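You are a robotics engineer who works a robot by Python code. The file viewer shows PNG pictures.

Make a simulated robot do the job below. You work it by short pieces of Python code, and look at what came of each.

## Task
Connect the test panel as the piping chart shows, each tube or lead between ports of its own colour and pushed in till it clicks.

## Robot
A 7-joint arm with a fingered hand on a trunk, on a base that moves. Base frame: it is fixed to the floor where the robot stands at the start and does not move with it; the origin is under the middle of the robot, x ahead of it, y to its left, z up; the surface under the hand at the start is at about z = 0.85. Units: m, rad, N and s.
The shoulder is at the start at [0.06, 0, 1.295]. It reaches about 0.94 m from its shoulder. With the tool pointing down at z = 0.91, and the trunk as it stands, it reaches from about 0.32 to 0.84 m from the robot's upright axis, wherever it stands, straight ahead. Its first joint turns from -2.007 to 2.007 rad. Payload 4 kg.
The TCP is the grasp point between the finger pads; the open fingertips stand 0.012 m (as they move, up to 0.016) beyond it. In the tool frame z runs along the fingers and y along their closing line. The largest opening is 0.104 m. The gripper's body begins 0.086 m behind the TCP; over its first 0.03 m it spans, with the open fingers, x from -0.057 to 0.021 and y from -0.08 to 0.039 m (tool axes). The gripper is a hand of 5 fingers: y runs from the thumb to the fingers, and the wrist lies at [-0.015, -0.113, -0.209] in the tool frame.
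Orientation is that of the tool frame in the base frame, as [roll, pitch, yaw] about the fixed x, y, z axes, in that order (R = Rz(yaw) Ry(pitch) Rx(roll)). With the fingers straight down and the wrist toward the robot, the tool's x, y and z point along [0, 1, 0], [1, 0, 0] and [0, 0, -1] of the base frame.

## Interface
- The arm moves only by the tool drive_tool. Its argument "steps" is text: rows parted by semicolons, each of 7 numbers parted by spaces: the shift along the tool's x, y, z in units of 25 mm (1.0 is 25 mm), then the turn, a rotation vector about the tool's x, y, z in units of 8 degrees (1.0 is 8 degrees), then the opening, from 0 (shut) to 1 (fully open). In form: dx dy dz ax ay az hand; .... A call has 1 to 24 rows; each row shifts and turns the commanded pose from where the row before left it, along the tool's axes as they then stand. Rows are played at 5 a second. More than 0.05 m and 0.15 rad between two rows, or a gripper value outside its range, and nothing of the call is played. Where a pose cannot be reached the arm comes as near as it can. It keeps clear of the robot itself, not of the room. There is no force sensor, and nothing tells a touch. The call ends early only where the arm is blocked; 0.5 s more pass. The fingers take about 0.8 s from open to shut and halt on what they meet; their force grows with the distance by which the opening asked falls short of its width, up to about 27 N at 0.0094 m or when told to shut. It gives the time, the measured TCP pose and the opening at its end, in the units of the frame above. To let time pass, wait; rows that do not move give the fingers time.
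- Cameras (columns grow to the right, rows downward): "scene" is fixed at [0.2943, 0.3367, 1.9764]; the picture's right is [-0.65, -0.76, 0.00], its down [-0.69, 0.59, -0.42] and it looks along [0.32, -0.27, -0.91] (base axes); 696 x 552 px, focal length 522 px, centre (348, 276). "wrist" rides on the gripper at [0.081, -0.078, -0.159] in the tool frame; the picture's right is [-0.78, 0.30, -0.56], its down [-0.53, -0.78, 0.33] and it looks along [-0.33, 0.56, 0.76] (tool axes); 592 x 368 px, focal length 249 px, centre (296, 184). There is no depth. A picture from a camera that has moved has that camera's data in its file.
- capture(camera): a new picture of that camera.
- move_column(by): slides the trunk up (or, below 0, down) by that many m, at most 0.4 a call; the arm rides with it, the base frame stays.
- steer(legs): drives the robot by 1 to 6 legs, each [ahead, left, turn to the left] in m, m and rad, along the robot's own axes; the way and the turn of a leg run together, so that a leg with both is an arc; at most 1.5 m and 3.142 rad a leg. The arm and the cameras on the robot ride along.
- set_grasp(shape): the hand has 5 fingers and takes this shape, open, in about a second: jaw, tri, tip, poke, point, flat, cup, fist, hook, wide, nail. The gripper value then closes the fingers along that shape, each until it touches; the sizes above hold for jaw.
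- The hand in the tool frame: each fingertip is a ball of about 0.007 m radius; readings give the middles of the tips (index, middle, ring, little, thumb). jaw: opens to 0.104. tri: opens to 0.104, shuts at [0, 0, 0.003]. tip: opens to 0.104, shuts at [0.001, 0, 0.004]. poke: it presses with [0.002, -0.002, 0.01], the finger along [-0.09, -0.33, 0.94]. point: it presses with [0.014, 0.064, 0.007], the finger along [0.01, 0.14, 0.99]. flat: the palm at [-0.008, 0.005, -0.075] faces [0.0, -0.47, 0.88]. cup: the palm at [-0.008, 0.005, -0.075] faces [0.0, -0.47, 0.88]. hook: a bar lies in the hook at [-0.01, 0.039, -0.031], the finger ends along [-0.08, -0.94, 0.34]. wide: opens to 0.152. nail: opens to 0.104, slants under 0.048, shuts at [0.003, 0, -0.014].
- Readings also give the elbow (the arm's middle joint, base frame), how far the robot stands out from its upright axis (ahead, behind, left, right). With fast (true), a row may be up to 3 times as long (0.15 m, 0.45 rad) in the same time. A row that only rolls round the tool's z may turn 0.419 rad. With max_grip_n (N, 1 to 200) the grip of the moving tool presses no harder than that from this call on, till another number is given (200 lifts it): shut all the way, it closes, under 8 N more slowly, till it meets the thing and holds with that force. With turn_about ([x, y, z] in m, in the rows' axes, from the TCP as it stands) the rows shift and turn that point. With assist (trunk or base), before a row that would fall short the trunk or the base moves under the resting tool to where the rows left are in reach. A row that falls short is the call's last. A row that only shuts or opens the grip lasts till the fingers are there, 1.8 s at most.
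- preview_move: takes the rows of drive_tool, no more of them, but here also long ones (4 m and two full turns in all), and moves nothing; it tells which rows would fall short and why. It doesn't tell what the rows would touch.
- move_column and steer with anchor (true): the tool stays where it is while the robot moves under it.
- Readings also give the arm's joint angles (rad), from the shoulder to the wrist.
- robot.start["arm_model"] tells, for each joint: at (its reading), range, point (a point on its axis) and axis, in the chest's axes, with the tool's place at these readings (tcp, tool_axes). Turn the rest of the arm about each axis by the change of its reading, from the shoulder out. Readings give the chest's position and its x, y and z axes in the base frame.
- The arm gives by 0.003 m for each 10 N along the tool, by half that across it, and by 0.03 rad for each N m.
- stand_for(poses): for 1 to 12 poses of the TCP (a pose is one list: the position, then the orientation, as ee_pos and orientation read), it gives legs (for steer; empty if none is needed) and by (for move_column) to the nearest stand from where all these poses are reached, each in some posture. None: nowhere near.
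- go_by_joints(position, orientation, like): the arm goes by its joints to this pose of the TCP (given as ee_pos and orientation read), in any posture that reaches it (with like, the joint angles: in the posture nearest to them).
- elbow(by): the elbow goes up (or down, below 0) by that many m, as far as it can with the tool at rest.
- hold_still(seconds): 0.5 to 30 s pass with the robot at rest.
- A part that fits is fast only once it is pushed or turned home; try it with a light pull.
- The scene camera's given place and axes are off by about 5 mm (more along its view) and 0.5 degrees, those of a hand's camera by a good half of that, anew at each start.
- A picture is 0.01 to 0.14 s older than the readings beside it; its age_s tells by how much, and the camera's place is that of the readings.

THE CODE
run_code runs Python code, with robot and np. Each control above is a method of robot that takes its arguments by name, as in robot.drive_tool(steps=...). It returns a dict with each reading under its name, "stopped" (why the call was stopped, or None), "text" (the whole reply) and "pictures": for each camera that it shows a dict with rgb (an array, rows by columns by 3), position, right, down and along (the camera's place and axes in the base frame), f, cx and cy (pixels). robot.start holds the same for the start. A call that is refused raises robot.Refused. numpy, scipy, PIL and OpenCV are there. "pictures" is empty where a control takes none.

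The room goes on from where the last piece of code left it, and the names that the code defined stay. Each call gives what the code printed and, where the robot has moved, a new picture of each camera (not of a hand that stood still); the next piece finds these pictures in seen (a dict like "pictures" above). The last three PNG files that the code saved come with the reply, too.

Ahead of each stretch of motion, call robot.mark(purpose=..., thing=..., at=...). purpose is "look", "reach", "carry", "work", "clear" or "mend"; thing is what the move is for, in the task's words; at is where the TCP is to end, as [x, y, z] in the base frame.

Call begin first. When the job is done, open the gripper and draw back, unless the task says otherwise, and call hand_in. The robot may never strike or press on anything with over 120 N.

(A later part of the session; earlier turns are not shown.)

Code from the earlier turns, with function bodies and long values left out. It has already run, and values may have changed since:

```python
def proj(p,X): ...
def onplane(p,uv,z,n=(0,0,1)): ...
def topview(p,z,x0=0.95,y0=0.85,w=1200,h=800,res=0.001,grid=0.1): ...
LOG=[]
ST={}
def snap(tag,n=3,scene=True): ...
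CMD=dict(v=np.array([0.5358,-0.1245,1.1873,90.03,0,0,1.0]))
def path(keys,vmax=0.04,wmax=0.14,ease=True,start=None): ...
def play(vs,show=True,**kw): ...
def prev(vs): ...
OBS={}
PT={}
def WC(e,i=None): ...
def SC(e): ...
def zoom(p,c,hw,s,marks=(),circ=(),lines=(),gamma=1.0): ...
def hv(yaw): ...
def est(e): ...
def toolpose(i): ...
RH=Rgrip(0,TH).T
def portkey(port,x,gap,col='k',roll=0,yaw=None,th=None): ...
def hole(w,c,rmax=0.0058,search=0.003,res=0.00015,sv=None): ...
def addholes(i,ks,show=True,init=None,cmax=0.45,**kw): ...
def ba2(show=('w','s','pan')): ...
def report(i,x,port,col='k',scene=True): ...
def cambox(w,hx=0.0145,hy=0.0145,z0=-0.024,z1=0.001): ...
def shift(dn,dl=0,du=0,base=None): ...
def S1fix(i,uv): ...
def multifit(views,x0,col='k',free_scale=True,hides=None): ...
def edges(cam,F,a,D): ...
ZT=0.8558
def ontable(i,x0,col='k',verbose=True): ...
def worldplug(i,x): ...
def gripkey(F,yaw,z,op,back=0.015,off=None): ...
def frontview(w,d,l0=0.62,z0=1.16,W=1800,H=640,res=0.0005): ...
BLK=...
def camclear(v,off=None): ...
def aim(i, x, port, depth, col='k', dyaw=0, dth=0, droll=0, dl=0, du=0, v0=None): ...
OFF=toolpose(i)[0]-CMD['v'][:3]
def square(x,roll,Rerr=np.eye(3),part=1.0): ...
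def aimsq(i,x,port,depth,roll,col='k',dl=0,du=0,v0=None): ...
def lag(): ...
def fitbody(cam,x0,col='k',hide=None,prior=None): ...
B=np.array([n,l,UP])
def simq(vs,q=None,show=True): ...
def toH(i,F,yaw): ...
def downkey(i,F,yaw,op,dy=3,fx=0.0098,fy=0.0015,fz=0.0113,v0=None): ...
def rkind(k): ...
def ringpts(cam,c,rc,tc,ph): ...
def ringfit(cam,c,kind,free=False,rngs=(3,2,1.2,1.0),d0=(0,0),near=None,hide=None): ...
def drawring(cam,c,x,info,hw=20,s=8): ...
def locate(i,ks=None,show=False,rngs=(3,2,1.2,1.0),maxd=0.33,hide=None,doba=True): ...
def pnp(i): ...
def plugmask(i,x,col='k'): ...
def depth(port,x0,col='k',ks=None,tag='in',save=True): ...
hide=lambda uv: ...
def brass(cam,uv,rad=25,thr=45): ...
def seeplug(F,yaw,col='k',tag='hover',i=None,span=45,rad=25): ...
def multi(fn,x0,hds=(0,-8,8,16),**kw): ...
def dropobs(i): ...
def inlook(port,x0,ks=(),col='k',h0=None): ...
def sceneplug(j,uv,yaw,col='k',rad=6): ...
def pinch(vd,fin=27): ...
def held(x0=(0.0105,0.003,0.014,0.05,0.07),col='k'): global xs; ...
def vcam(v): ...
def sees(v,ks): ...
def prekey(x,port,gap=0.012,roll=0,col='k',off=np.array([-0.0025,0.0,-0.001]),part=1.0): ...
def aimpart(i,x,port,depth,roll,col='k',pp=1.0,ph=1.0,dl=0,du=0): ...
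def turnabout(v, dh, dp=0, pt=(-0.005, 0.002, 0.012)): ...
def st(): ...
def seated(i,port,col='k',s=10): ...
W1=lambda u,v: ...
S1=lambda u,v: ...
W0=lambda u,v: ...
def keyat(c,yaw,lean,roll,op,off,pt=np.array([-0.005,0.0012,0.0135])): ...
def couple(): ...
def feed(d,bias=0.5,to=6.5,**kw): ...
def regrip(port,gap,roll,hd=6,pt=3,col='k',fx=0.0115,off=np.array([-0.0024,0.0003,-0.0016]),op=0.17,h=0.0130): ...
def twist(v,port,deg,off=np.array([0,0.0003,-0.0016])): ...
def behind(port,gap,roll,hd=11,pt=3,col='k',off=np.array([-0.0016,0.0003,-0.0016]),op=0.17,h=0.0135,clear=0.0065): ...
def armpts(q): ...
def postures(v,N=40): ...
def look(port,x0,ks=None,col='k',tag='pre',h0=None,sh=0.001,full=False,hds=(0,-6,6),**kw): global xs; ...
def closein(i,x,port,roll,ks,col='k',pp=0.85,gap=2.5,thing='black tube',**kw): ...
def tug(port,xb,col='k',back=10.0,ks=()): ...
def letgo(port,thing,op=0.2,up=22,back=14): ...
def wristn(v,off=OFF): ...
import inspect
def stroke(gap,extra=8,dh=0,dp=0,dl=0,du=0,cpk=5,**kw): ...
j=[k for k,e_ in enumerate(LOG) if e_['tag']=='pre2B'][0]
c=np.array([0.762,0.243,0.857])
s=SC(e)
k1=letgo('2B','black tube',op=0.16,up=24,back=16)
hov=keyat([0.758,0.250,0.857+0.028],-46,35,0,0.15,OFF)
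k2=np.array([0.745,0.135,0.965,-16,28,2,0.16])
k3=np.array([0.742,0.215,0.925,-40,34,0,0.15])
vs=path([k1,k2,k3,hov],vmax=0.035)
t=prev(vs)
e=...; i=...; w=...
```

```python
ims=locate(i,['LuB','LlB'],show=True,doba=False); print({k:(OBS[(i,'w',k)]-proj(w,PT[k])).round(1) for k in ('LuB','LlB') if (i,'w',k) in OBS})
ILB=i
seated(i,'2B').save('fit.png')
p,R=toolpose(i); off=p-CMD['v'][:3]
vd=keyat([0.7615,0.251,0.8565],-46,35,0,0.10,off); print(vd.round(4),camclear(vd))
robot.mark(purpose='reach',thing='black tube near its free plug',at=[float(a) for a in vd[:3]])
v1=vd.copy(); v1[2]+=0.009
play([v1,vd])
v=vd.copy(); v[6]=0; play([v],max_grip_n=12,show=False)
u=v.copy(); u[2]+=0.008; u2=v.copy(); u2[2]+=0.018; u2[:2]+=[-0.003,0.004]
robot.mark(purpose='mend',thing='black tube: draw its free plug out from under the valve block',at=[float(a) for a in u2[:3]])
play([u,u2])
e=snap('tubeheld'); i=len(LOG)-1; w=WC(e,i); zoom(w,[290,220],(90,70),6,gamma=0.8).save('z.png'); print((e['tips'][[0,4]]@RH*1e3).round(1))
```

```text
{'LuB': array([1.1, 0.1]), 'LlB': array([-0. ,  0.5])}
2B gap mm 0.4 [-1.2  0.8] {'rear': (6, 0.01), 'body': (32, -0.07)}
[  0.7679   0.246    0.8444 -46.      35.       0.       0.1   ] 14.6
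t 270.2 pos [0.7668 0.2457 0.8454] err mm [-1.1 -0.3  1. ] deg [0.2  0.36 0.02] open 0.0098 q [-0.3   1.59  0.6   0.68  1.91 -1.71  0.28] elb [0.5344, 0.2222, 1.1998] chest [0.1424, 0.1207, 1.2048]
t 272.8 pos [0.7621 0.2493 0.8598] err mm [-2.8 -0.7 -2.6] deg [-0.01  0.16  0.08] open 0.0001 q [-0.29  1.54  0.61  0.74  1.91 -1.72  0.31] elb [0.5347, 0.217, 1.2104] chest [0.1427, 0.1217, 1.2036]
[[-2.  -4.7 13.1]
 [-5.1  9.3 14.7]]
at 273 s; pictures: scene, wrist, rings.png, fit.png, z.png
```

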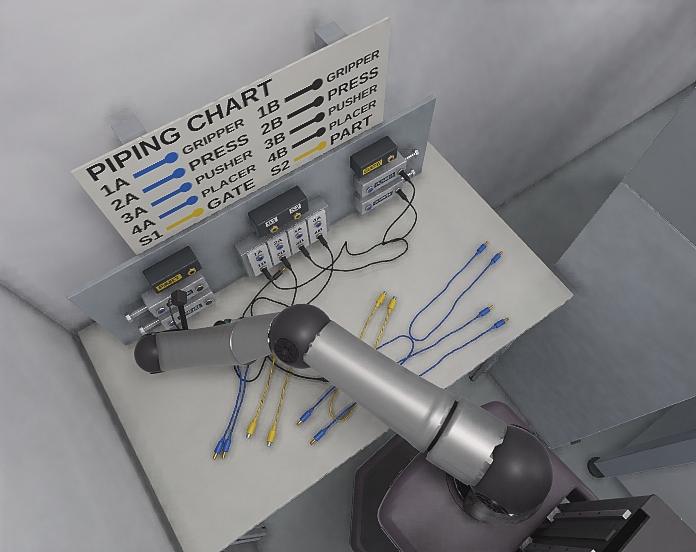

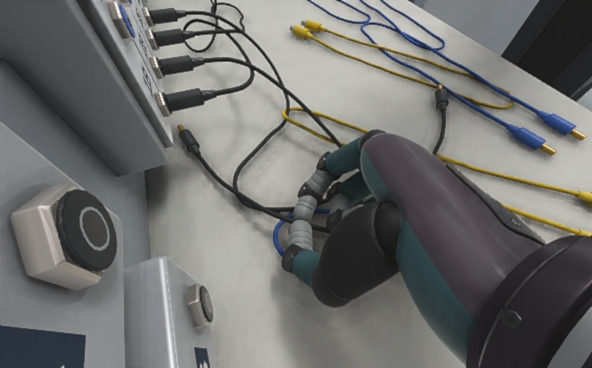

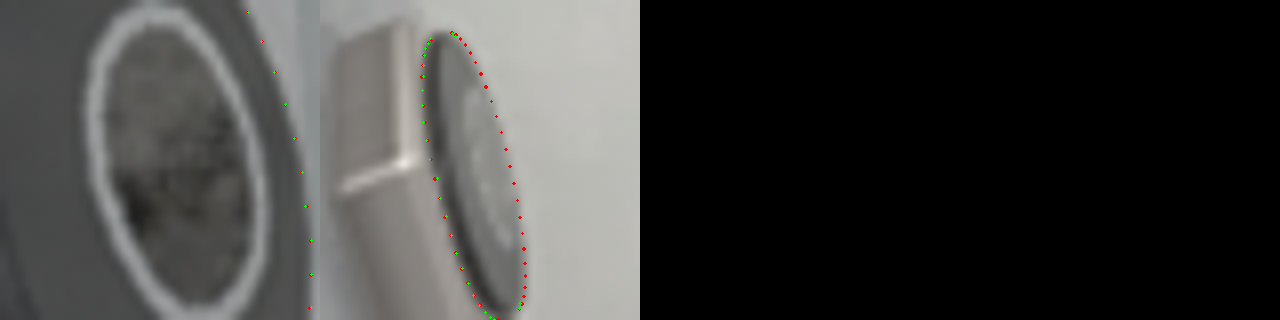

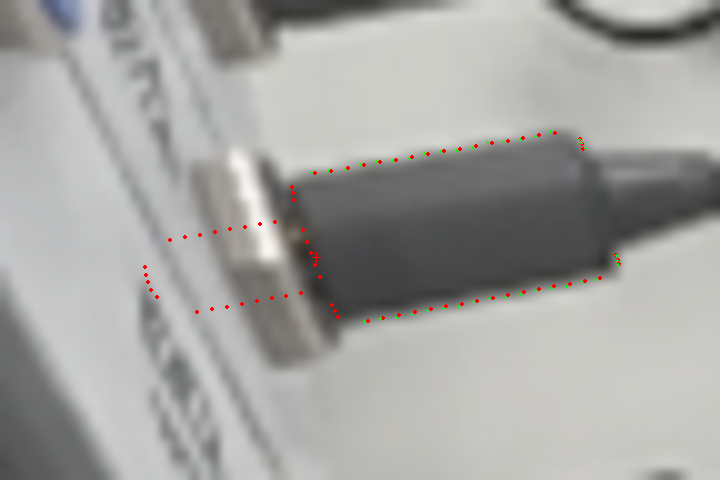

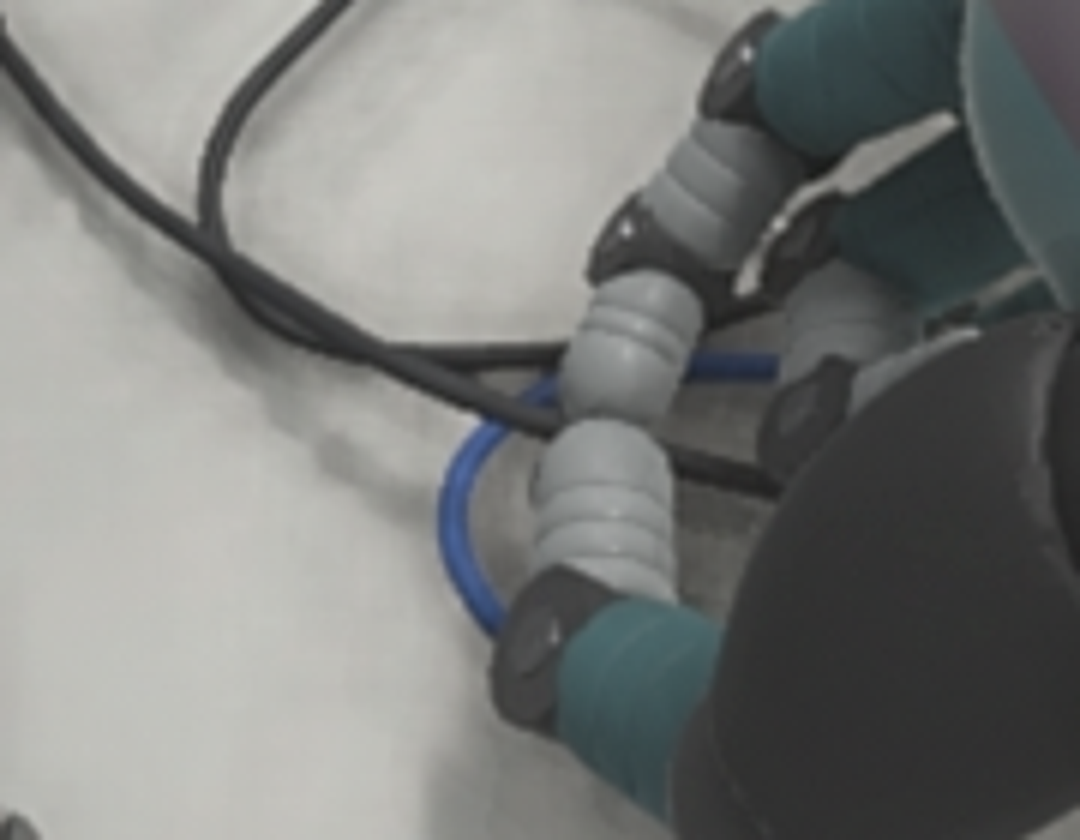

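```python
kA=np.array([0.712,0.325,0.915,-58,33,0,0])
vs=path([[0.742,0.285,0.882,-50,35,0,0],kA],vmax=0.025); print([camclear(v) for v in vs]); t=prev(vs)
if 'every row is in reach' in t:
    robot.mark(purpose='mend',thing='black tube: draw its free plug out from under the valve block',at=[float(a) for a in kA[:3]])
    play(vs); e=snap('tubeA'); i=len(LOG)-1; w=WC(e,i); zoom(w,[270,190],(120,90),4,gamma=0.8).save('z.png')
```

```text
[np.float64(18.9), np.float64(28.5), np.float64(38.7), np.float64(48.7), np.float64(57.9), np.float64(61.3)]
6 rows: every row is in reach
fingertips at the last pose, as now bent (base frame): [[0.704, 0.324, 0.927], [0.692, 0.358, 0.958], [0.685, 0.375, 0.954], [0.678, 0.386, 0.952], [0.715, 0.334, 0.928]]
t 274.5 pos [0.7114 0.3229 0.9143] err mm [-0.6 -2.1 -0.7] deg [-0.02  0.25 -0.07] open 0.0001 q [-0.39  1.51  0.71  0.64  2.07 -1.95  0.47] elb [0.5218, 0.2516, 1.2222] chest [0.1425, 0.1221, 1.2036]
at 275 s; pictures: scene, wrist, z.png
```

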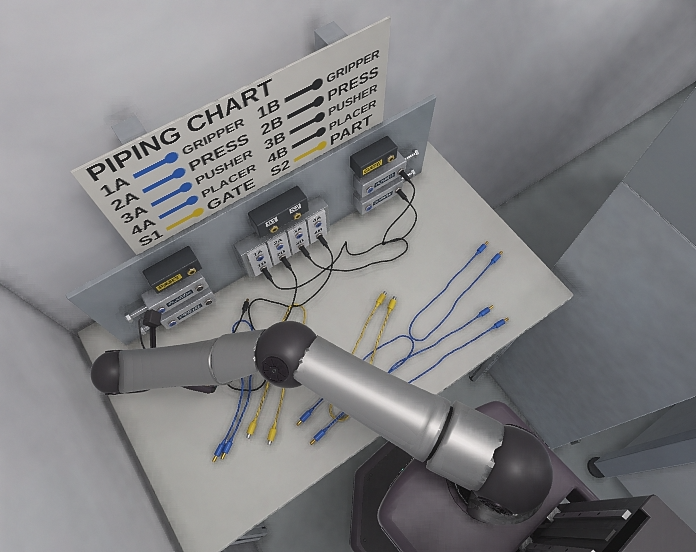

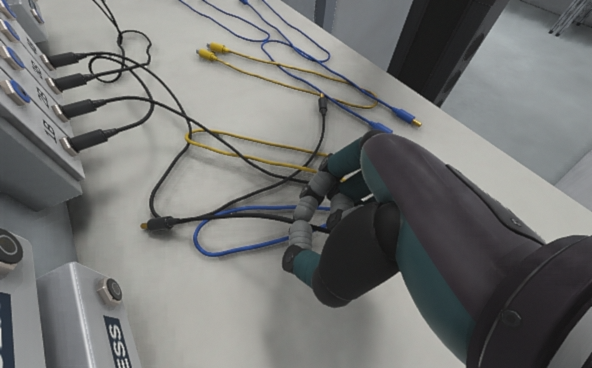

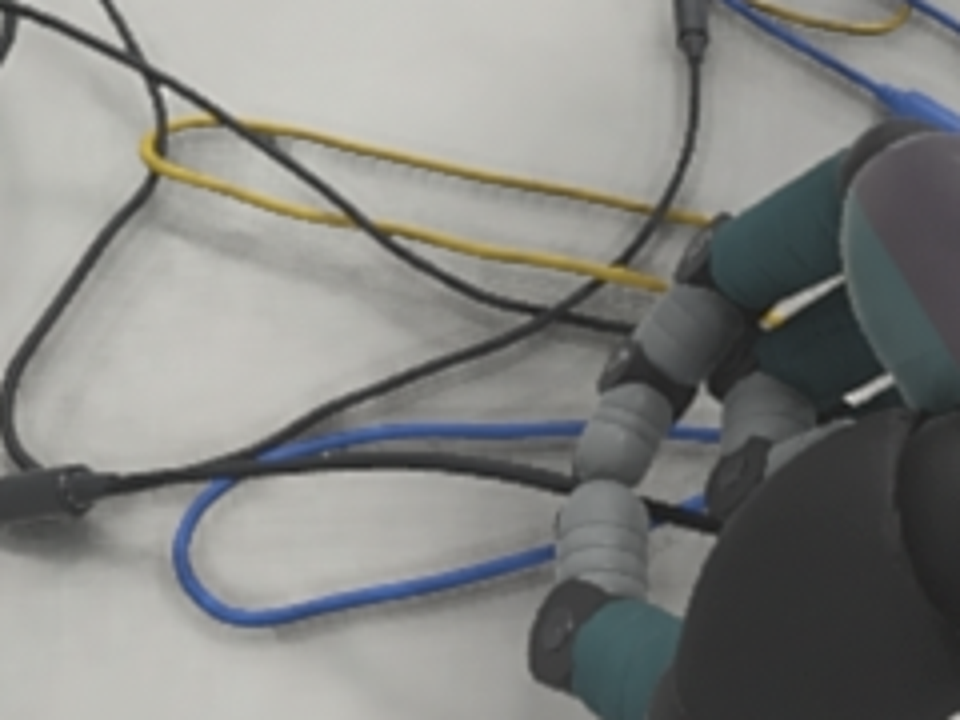

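```python
kC=np.array([0.632,0.175,0.975,-90,30,0,0])
vs=path([[0.675,0.315,0.97,-68,31,0,0],[0.64,0.255,0.995,-82,30,0,0],kC],vmax=0.025); t=prev(vs); simq(vs[-1:]); print([wristn(v)[0] for v in vs])
if 'every row is in reach' in t:
    robot.mark(purpose='mend',thing='black tube: lay its free plug where it can be gripped',at=[0.64,0.215,0.86])
    play(vs); e=snap('tubeC'); i=len(LOG)-1; w=WC(e,i); zoom(w,[270,190],(120,90),4,gamma=0.8).save('z.png')
```

```text
11 rows: every row is in reach
fingertips at the last pose, as now bent (base frame): [[0.626, 0.177, 0.987], [0.632, 0.21, 1.02], [0.634, 0.229, 1.017], [0.635, 0.242, 1.016], [0.639, 0.179, 0.988]]
[  0.632   0.175   0.975 -90.     30.      0.   ] [ 0.11  1.2   0.76  1.23  2.42 -1.83  0.91] 0.0
[np.float64(0.679), np.float64(0.677), np.float64(0.677), np.float64(0.677), np.float64(0.679), np.float64(0.683), np.float64(0.688), np.float64(0.694), np.float64(0.7), np.float64(0.704), np.float64(0.706)]
t 277.2 pos [0.6308 0.175  0.9733] err mm [-1.2  0.  -1.7] deg [-0.14  0.18 -0.  ] open 0.0001 q [ 0.08  1.18  0.71  1.23  2.46 -1.8   0.89] elb [0.5241, 0.0909, 1.338] chest [0.1425, 0.1212, 1.2039]
at 277 s; pictures: scene, wrist, z.png
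```

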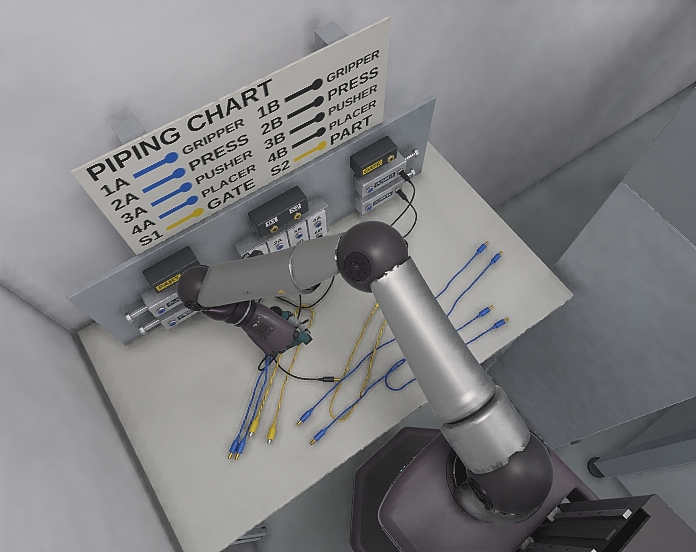

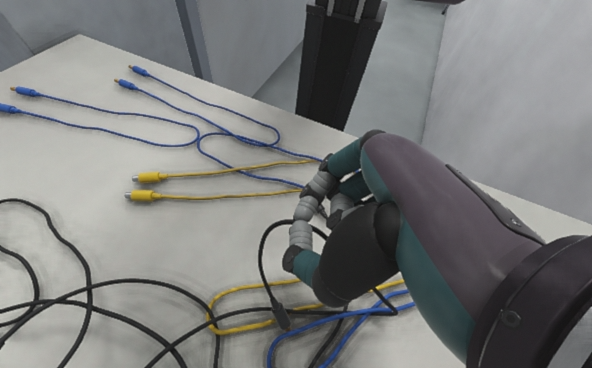

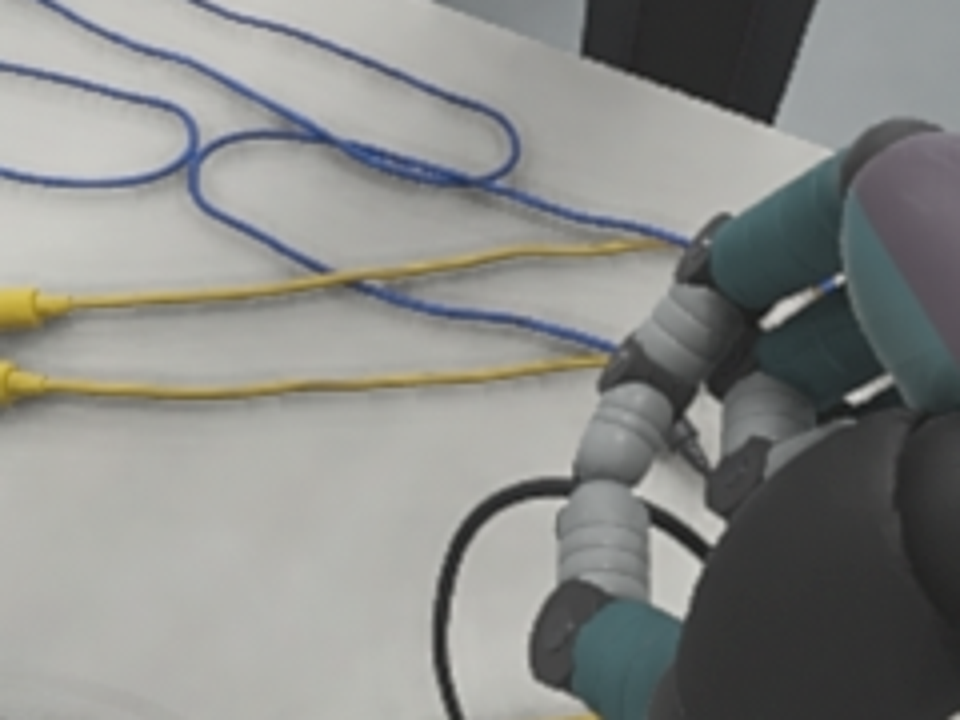

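```python
zoom(w,[280,300],(100,68),6,gamma=0.8).save('z.png'); s=SC(e); zoom(s,[280,340],(70,60),7,gamma=0.8).save('s.png')
for z in (0.853,0.87,0.89): print(z,onplane(w,[286,330],z),onplane(w,[274,303],z))
```

```text
0.853 [0.6889 0.1936 0.853 ] [0.6692 0.1734 0.853 ]
0.87 [0.6901 0.1929 0.87  ] [0.6715 0.1738 0.87  ]
0.89 [0.6914 0.1921 0.89  ] [0.6742 0.1744 0.89  ]
at 277 s; pictures: z.png, s.png
```

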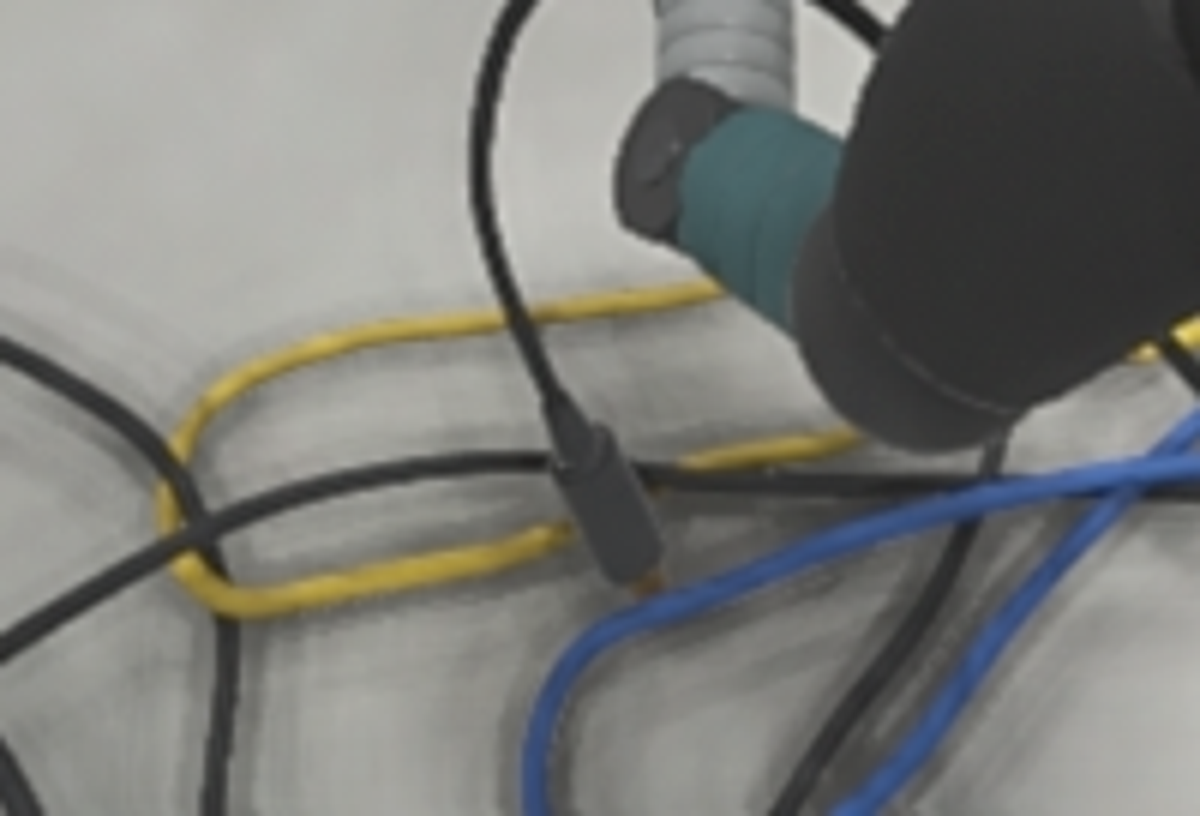

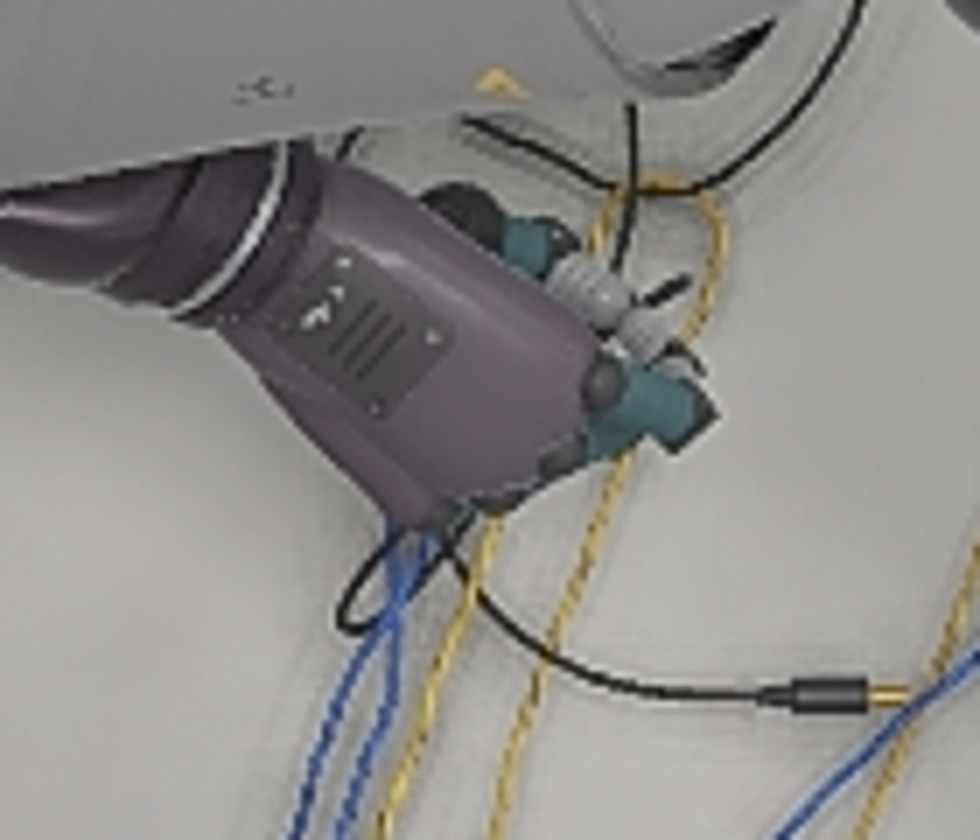

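```python
kD=np.array([0.625,0.095,1.008,-92,30,0,0])
vs=path([[0.628,0.145,1.005,-91,30,0,0],kD],vmax=0.022); t=prev(vs)
if 'every row is in reach' in t:
    play(vs); e=snap('tubeD'); i=len(LOG)-1; w=WC(e,i); zoom(w,[290,280],(120,88),4,gamma=0.8).save('z.png'); s=SC(e); zoom(s,[300,340],(70,60),7,gamma=0.8).save('s.png')
```

```text
6 rows: every row is in reach
fingertips at the last pose, as now bent (base frame): [[0.619, 0.097, 1.02], [0.627, 0.13, 1.053], [0.629, 0.148, 1.05], [0.631, 0.161, 1.049], [0.633, 0.099, 1.021]]
t 279.4 pos [0.6235 0.0938 1.0066] err mm [-1.5 -1.2 -1.4] deg [0.04 0.18 0.11] open 0.0001 q [ 0.25  1.06  0.7   1.35  2.44 -1.8   0.8 ] elb [0.4947, 0.0408, 1.3765] chest [0.1424, 0.1209, 1.2039]
at 281 s; pictures: scene, wrist, z.png, s.png
```

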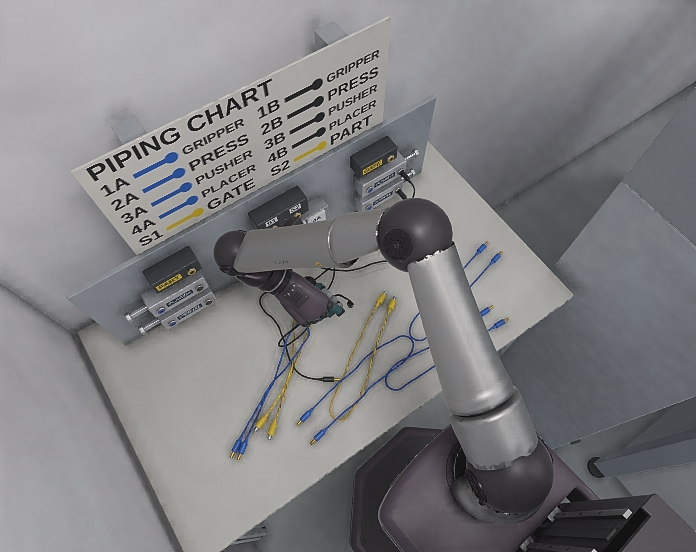

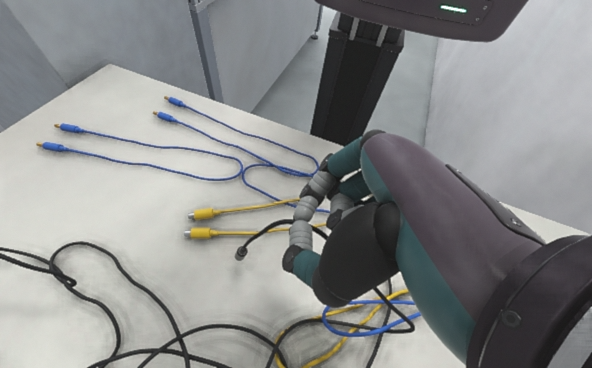

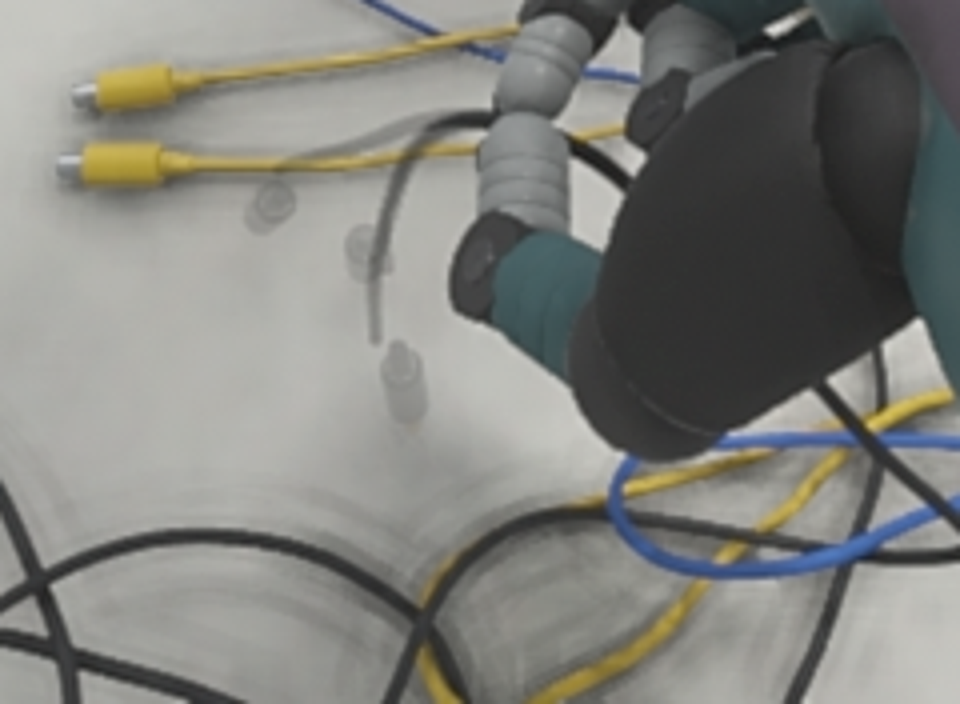

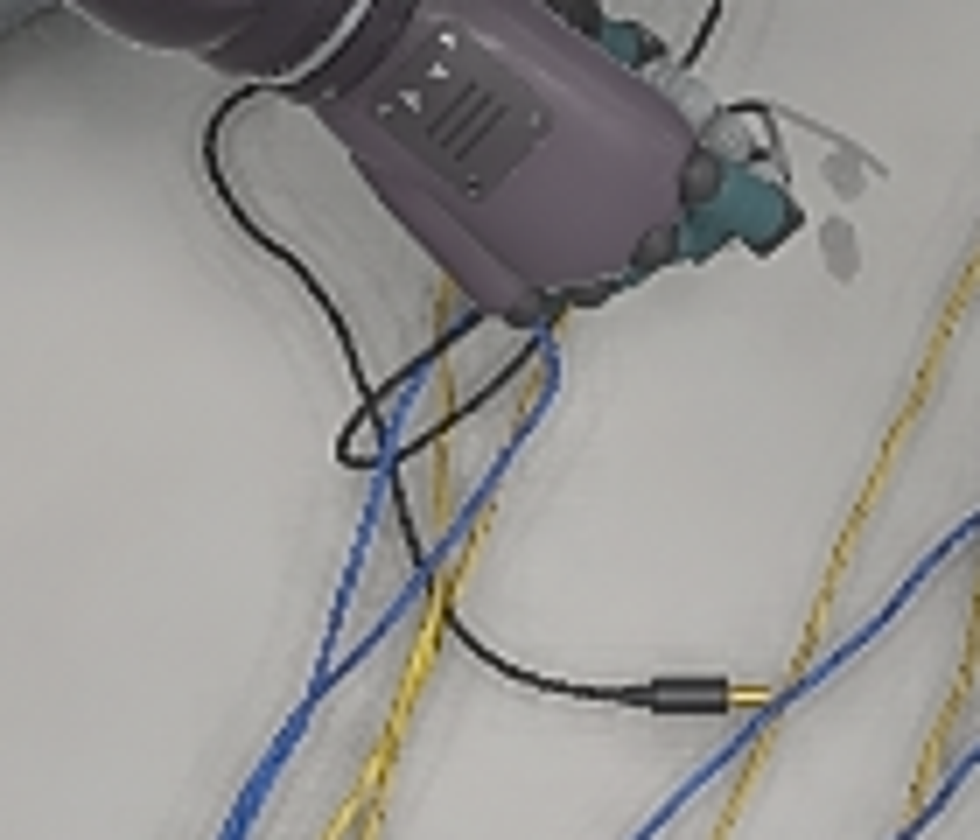

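```python
kE=np.array([0.640,0.205,0.858,-92,30,0,0])
vs=path([[0.63,0.105,0.975,-92,30,0,0],[0.636,0.155,0.93,-92,30,0,0],[0.64,0.195,0.885,-92,30,0,0],kE],vmax=0.022); t=prev(vs)
if 'every row is in reach' in t:
    play(vs); e=snap('tubeE'); i=len(LOG)-1; w=WC(e,i); topview(w,0.853,x0=0.80,y0=0.30,w=1000,h=800,res=0.0004,grid=0.05).save('tv.png')
```

```text
10 rows: every row is in reach
fingertips at the last pose, as now bent (base frame): [[0.634, 0.207, 0.87], [0.641, 0.24, 0.903], [0.644, 0.259, 0.9], [0.645, 0.271, 0.899], [0.647, 0.209, 0.871]]
t 287.1 pos [0.6384 0.2048 0.857 ] err mm [-1.6 -0.2 -1. ] deg [-0.13  0.18  0.05] open 0.0001 q [-0.03  1.46  0.65  1.01  2.41 -1.72  0.91] elb [0.5448, 0.1306, 1.2434] chest [0.1426, 0.1214, 1.2039]
at 287 s; pictures: scene, wrist, tv.png
```

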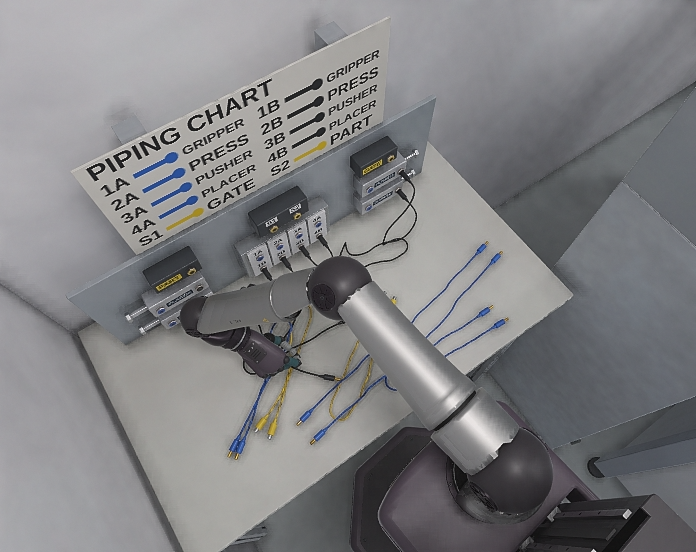

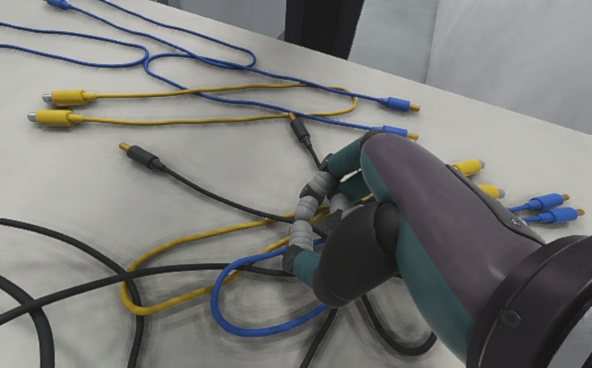

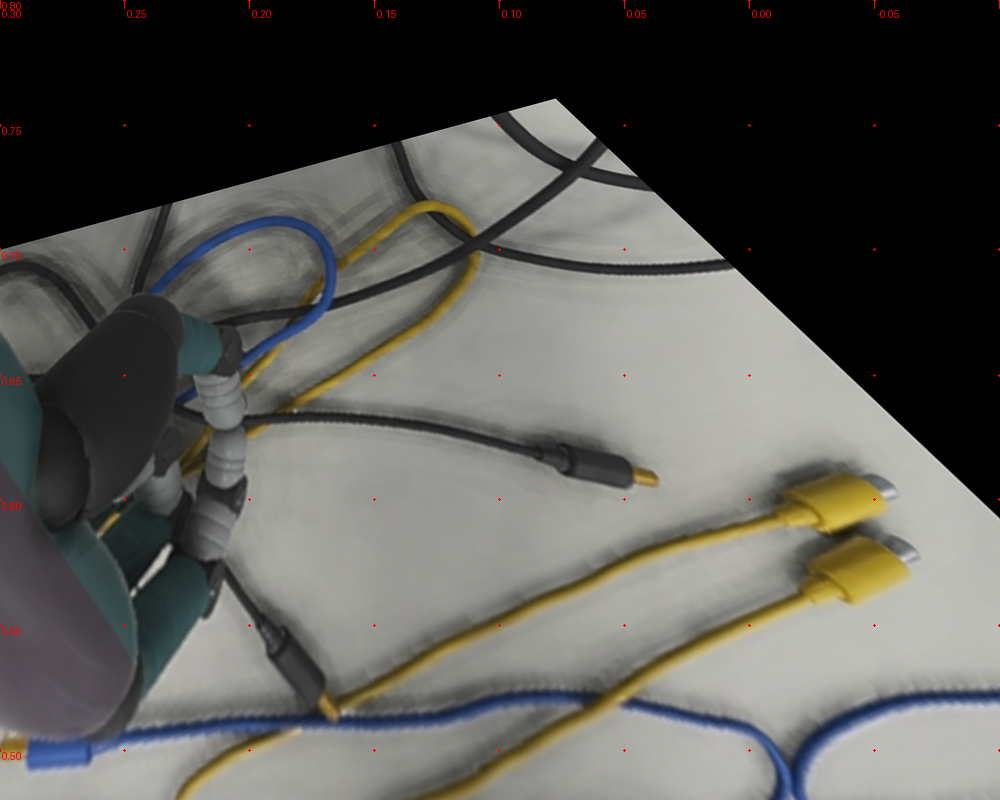

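```python
Fg=np.array([0.612,0.050,ZT]); yg=-102
hov=downkey(i,Fg,yg,0.23,dy=2,fx=0.010,fz=0.012); hov[2]=0.872; print(hov.round(4))
vo=CMD['v'].copy(); vo[6]=0.2
robot.mark(purpose='reach',thing='black tube, plug for PRESS',at=[float(a) for a in hov[:3]])
play([vo],show=False,max_grip_n=200)
k1=vo.copy(); k1[2]=0.885; k1[1]-=0.012; k1[6]=0.23; k2=hov.copy(); k2[2]=0.888; k2[1]+=0.035
vs=path([k1,k2,hov],vmax=0.035); t=prev(vs)
if 'every row is in reach' in t:
    play(vs); i,x,F2,y2=seeplug(Fg,yg,rad=40)
```

```text
[   0.6158    0.0591    0.872  -100.1022   30.        0.        0.23  ]
7 rows: every row is in reach
fingertips at the last pose, as now bent (base frame): [[0.597, 0.066, 0.884], [0.623, 0.089, 0.907], [0.63, 0.107, 0.907], [0.633, 0.12, 0.907], [0.633, 0.06, 0.885]]
t 290.2 pos [0.6133 0.0601 0.8712] err mm [-2.5  1.  -0.8] deg [-0.07  0.04  0.16] open 0.0235 q [ 0.28  1.33  0.59  1.25  2.38 -1.61  0.86] elb [0.5231, 0.0229, 1.2866] chest [0.1428, 0.1187, 1.203]
on table [ 24.   -6.4 -15.3] [-23.1  -0.2] {'end': (3, -0.76), 'body': (31, 0.04), 'front': (6, 0.2), 'tip': (14, -0.12), 'rim': (5, 0.16), 'rear': (3, 0.87)} tips [[-4.6, -19.3, 14.0], [-4.8, 19.7, 14.5]]
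plug front [0.6035 0.0362 0.8558] heading -123.0 moved mm [ -8.5 -13.8  -0. ]
at 290 s; pictures: scene, wrist, fit.png
```

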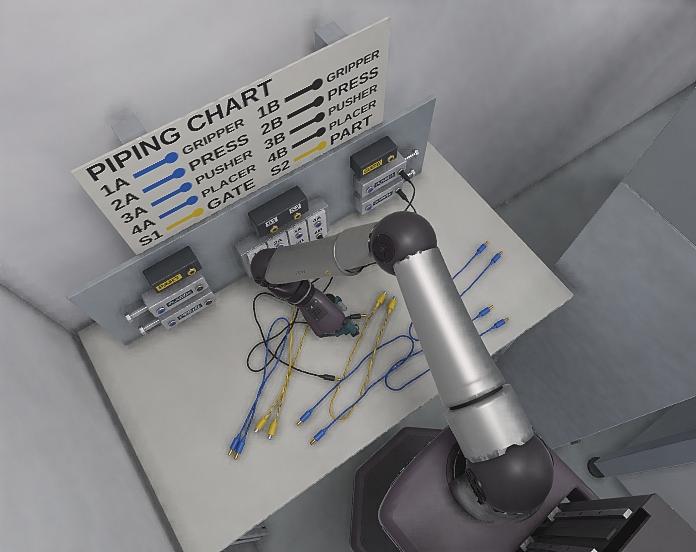

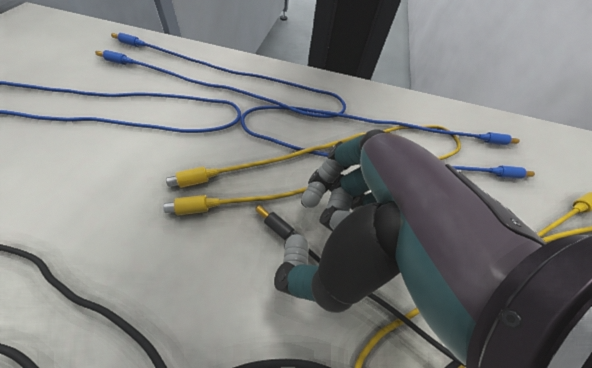

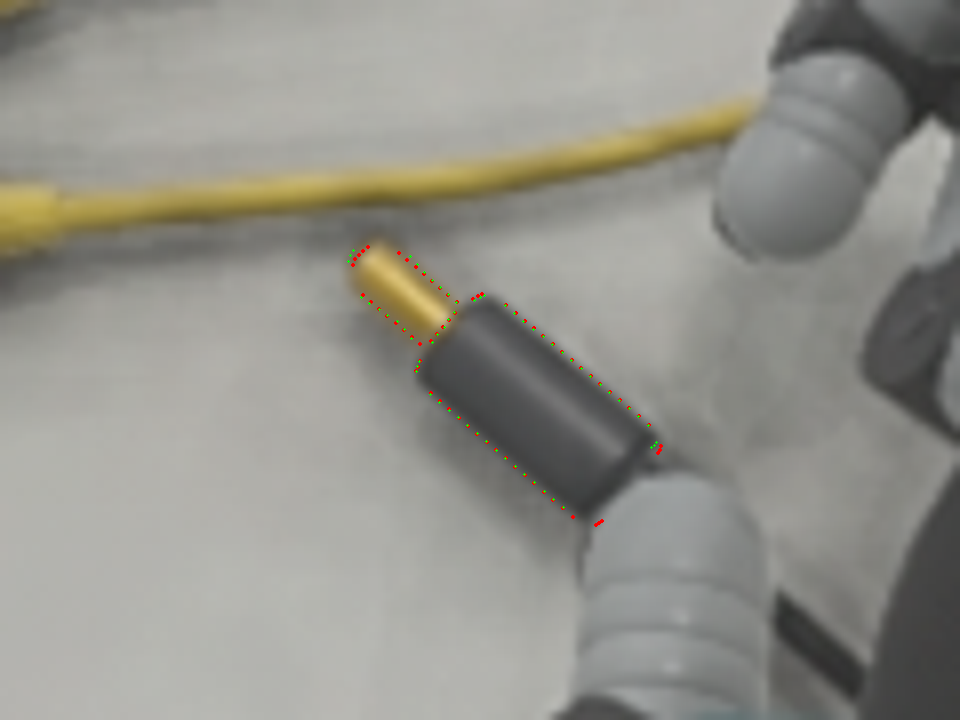

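```python
p,R=toolpose(i); off=p-CMD['v'][:3]
c=F2-hv(y2)*0.015; c[2]=0.857
vd=keyat(c,-116,30,0,0.23,off); print(vd.round(4),wristn(vd),camclear(vd))
v1=vd.copy(); v1[2]+=0.012
vs=path([v1,vd],vmax=0.012); t=prev(vs)
def pinch2(vs,fin=20,thing='',lift=True,zmax=0.8475):
    play(vs); vd=CMD['v'].copy()
    if ST['p'][2]>zmax: print('HIGH: not closed'); return False
    v=vd.copy(); v[6]=0; play([v],max_grip_n=5,show=False)
    u=v.copy(); u[2]+=0.008; u2=v.copy(); u2[2]+=0.018
    play([v,u,u2] if lift else [v],max_grip_n=fin); return True
if 'every row is in reach' in t:
    robot.mark(purpose='reach',thing='black tube, plug for PRESS',at=[float(a) for a in vd[:3]])
    if pinch2(vs,20): i,x=held()
```

```text
[   0.6103    0.0451    0.8445 -116.       30.        0.        0.23  ] [0.745 0.184 1.018] 97.2
5 rows: every row is in reach
fingertips at the last pose, as now bent (base frame): [[0.593, 0.057, 0.857], [0.626, 0.071, 0.879], [0.636, 0.086, 0.878], [0.643, 0.098, 0.878], [0.629, 0.04, 0.857]]
t 291.7 pos [0.6078 0.0441 0.8446] err mm [-2.5 -1.   0.1] deg [ 0.24  0.03 -0.1 ] open 0.024 q [ 0.35  1.42  0.58  1.13  2.49 -1.61  0.96] elb [0.525, -0.0011, 1.2569] chest [0.1424, 0.1185, 1.2031]
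t 293.8 pos [0.6087 0.0456 0.8608] err mm [-1.6  0.5 -1.7] deg [0.29 0.12 0.02] open 0.0059 q [ 0.36  1.38  0.59  1.16  2.5  -1.62  0.96] elb [0.5218, -0.0015, 1.2699] chest [0.1428, 0.1185, 1.203]
fit [ 9.4  2.4 12.4] [0.2 0.8] {'end': (1, -0.1), 'body': (9, 0.04), 'front': (6, 0.12), 'tip': (12, -0.12), 'rim': (5, -0.11), 'rear': (3, 0.09)}
tips [[-3.0, -9.6, 13.8], [-6.4, 11.6, 14.2]] op 0.0059
at 294 s; pictures: scene, wrist, fit.png
```

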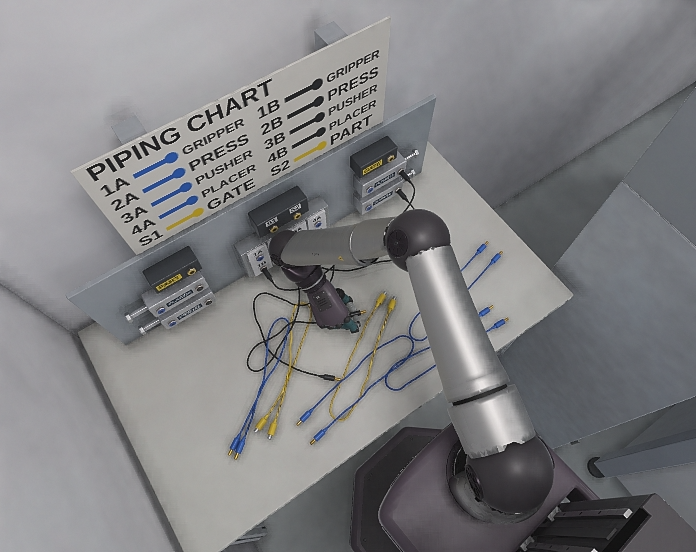

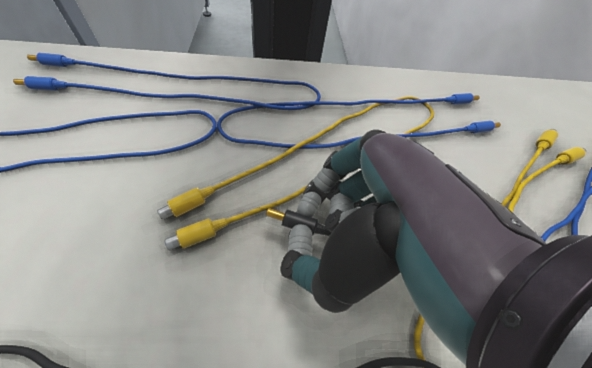

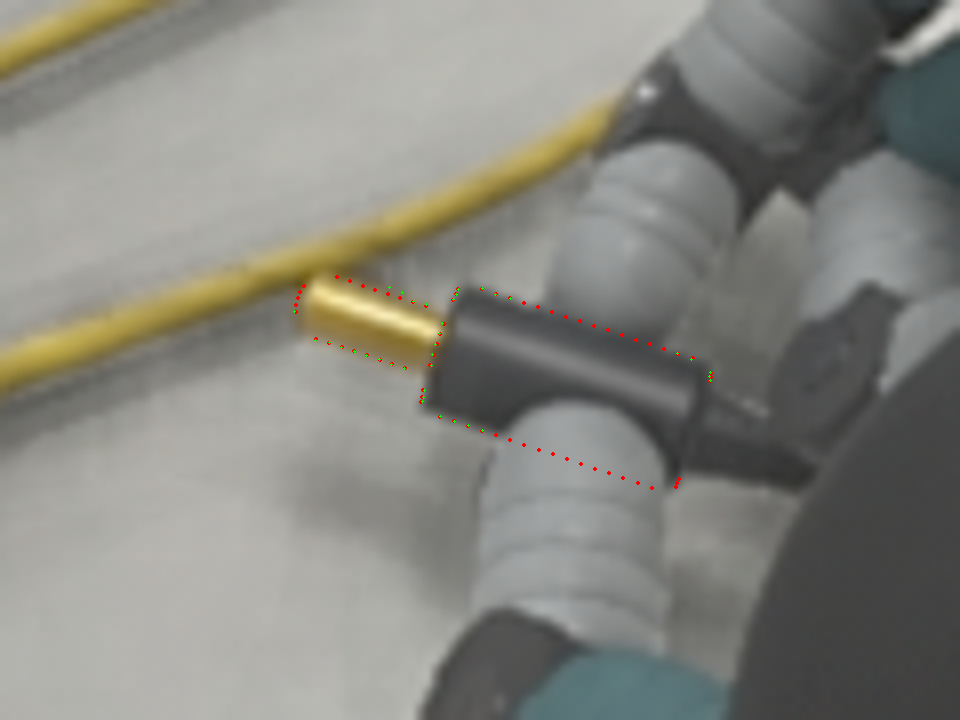

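```python
xg=x.copy(); xg[4]=np.radians(6); xg[2]+=0.001
for ro in (0,-5,-8,-11,-15,-20):
    pk=prekey(xg,'LlB',0.012,ro); print(ro,pk.round(4),camclear(shift(27,base=pk)))
pk=prekey(xg,'LlB',0.012,-11)
mid=np.array([0.735,0.275,0.935,-14,27,-7,0])
keys=[[0.612,0.06,0.90,-110,30,0,0],[0.635,0.14,0.955,-75,30,0,0],[0.68,0.225,0.96,-40,29,-3,0],mid]
vs=path(keys,vmax=0.035); t=prev(vs); simq(vs[::2]); print([wristn(v)[0] for v in vs]); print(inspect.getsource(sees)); print(sees(mid))
```

```text
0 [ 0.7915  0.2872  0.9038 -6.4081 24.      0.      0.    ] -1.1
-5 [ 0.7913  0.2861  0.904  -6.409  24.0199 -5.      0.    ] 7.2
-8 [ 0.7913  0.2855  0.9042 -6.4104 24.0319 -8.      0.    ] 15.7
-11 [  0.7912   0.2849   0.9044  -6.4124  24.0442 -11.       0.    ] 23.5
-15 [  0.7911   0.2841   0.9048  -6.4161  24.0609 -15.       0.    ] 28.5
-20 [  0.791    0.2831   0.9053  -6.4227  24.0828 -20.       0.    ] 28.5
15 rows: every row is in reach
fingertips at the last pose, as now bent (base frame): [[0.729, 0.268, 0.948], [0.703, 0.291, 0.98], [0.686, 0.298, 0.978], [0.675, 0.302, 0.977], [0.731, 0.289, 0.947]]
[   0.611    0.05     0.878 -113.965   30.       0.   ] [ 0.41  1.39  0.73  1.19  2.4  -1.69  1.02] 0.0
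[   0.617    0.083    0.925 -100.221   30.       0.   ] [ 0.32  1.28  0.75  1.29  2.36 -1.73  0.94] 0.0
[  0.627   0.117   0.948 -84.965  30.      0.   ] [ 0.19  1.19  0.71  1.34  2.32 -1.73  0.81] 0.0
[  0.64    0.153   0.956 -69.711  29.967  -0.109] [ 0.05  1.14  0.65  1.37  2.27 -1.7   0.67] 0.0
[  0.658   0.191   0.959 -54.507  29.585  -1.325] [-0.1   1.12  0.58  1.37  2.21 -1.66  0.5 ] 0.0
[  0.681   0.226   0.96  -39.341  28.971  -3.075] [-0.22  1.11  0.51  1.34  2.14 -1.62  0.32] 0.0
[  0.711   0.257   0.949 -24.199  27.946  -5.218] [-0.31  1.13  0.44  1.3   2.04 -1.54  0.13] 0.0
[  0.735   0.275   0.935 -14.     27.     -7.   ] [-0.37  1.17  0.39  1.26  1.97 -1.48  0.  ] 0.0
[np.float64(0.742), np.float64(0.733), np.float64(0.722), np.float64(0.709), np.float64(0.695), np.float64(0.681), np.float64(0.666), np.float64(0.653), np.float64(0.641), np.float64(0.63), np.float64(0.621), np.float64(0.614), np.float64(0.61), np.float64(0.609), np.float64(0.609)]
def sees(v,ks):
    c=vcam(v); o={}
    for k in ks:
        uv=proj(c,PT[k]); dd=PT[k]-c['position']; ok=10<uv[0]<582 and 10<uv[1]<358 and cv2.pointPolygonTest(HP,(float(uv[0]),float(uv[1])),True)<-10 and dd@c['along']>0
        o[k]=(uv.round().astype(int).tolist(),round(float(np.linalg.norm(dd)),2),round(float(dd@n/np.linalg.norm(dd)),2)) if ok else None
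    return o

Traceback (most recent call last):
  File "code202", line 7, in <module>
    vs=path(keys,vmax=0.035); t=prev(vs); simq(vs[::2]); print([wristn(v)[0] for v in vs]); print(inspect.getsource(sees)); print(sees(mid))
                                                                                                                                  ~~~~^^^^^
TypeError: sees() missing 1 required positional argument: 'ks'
at 294 s; pictures: scene, wrist
```

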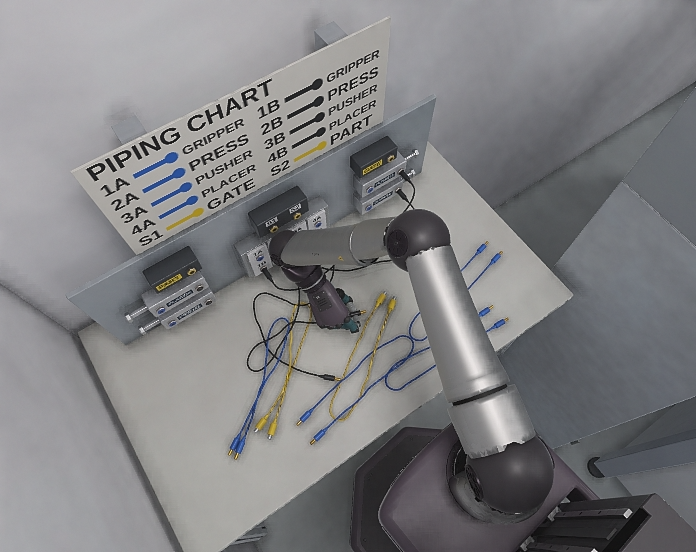

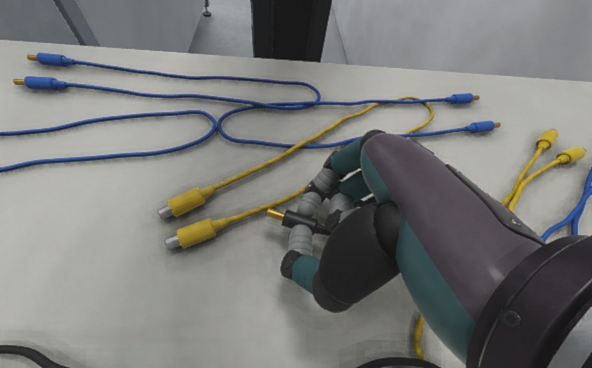

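```python
LK=['LlA','LlB','LuA','LuB','PART','1A','2A','S1']
mid=np.array([0.728,0.285,0.925,-7,27,-7,0]); print(sees(mid,LK))
keys=[[0.612,0.06,0.90,-110,30,0,0],[0.635,0.14,0.955,-75,30,0,0],[0.675,0.23,0.955,-36,29,-3,0],mid]
vs=path(keys,vmax=0.035); t=prev(vs)
if 'every row is in reach' in t:
    robot.mark(purpose='carry',thing='black tube to the PRESS cylinder',at=[float(a) for a in pk[:3]])
    play(vs,max_grip_n=20); i,x=held(x); IM=i
    locate(i,[k for k,v_ in sees(CMD['v'],LK).items() if v_],show=True); print({k:(B@PT[k]).round(4) for k in LK})
```

```text
{'LlA': ([75, 327], 0.19, 0.48), 'LlB': ([170, 203], 0.21, 0.44), 'LuA': None, 'LuB': ([141, 124], 0.16, 0.58), 'PART': None, '1A': ([245, 59], 0.27, 0.34), '2A': ([263, 41], 0.32, 0.3), 'S1': None}
16 rows: every row is in reach
fingertips at the last pose, as now bent (base frame): [[0.723, 0.278, 0.938], [0.694, 0.297, 0.97], [0.677, 0.302, 0.968], [0.665, 0.305, 0.968], [0.722, 0.299, 0.937]]
t 297.6 pos [0.7268 0.2858 0.922 ] err mm [-1.2  0.8 -3. ] deg [-0.13  0.03  0.06] open 0.0052 q [-0.22  1.23  0.66  1.35  1.68 -1.56  0.05] elb [0.5236, 0.1929, 1.318] chest [0.1416, 0.1205, 1.2036]
fit [ 9.6  2.5 11.1] [1.6 1.9] {'end': (5, 0.04), 'body': (9, -0.07), 'front': (4, 0.03), 'tip': (10, -0.06), 'rim': (5, 0.0), 'rear': (3, 0.11)}
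tips [[-4.4, -9.0, 12.1], [-6.3, 11.6, 13.8]] op 0.0052
found {'LlA': [-2.1, 3.1], 'LlB': [-0.4, 1.6], 'LuB': [-0.1, 2.6], '1A': [0.1, 0.3], '2A': [0.0, 0.1]} 
resid {'LlA': [0.1, 0.0], 'LlB': [-0.1, 0.0], 'LuB': [-0.0, -0.2], '1A': [0.0, 0.1], '2A': [0.0, 0.2]} nz [ 0.1 -0.7  0.3  0.5 -0.1 -0.3]
{'LlA': array([0.7896, 0.4607, 0.9151]), 'LlB': array([0.7897, 0.3732, 0.9151]), 'LuA': array([0.7889, 0.4589, 0.9899]), 'LuB': array([0.7897, 0.3732, 0.99  ]), 'PART': array([0.7895, 0.369 , 1.0661]), '1A': array([0.7896, 0.2324, 0.9707]), '2A': array([0.7898, 0.1823, 0.9706]), 'S1': array([0.7898, 0.1853, 1.0498])}
at 298 s; pictures: scene, wrist, fit.png, rings.png
```

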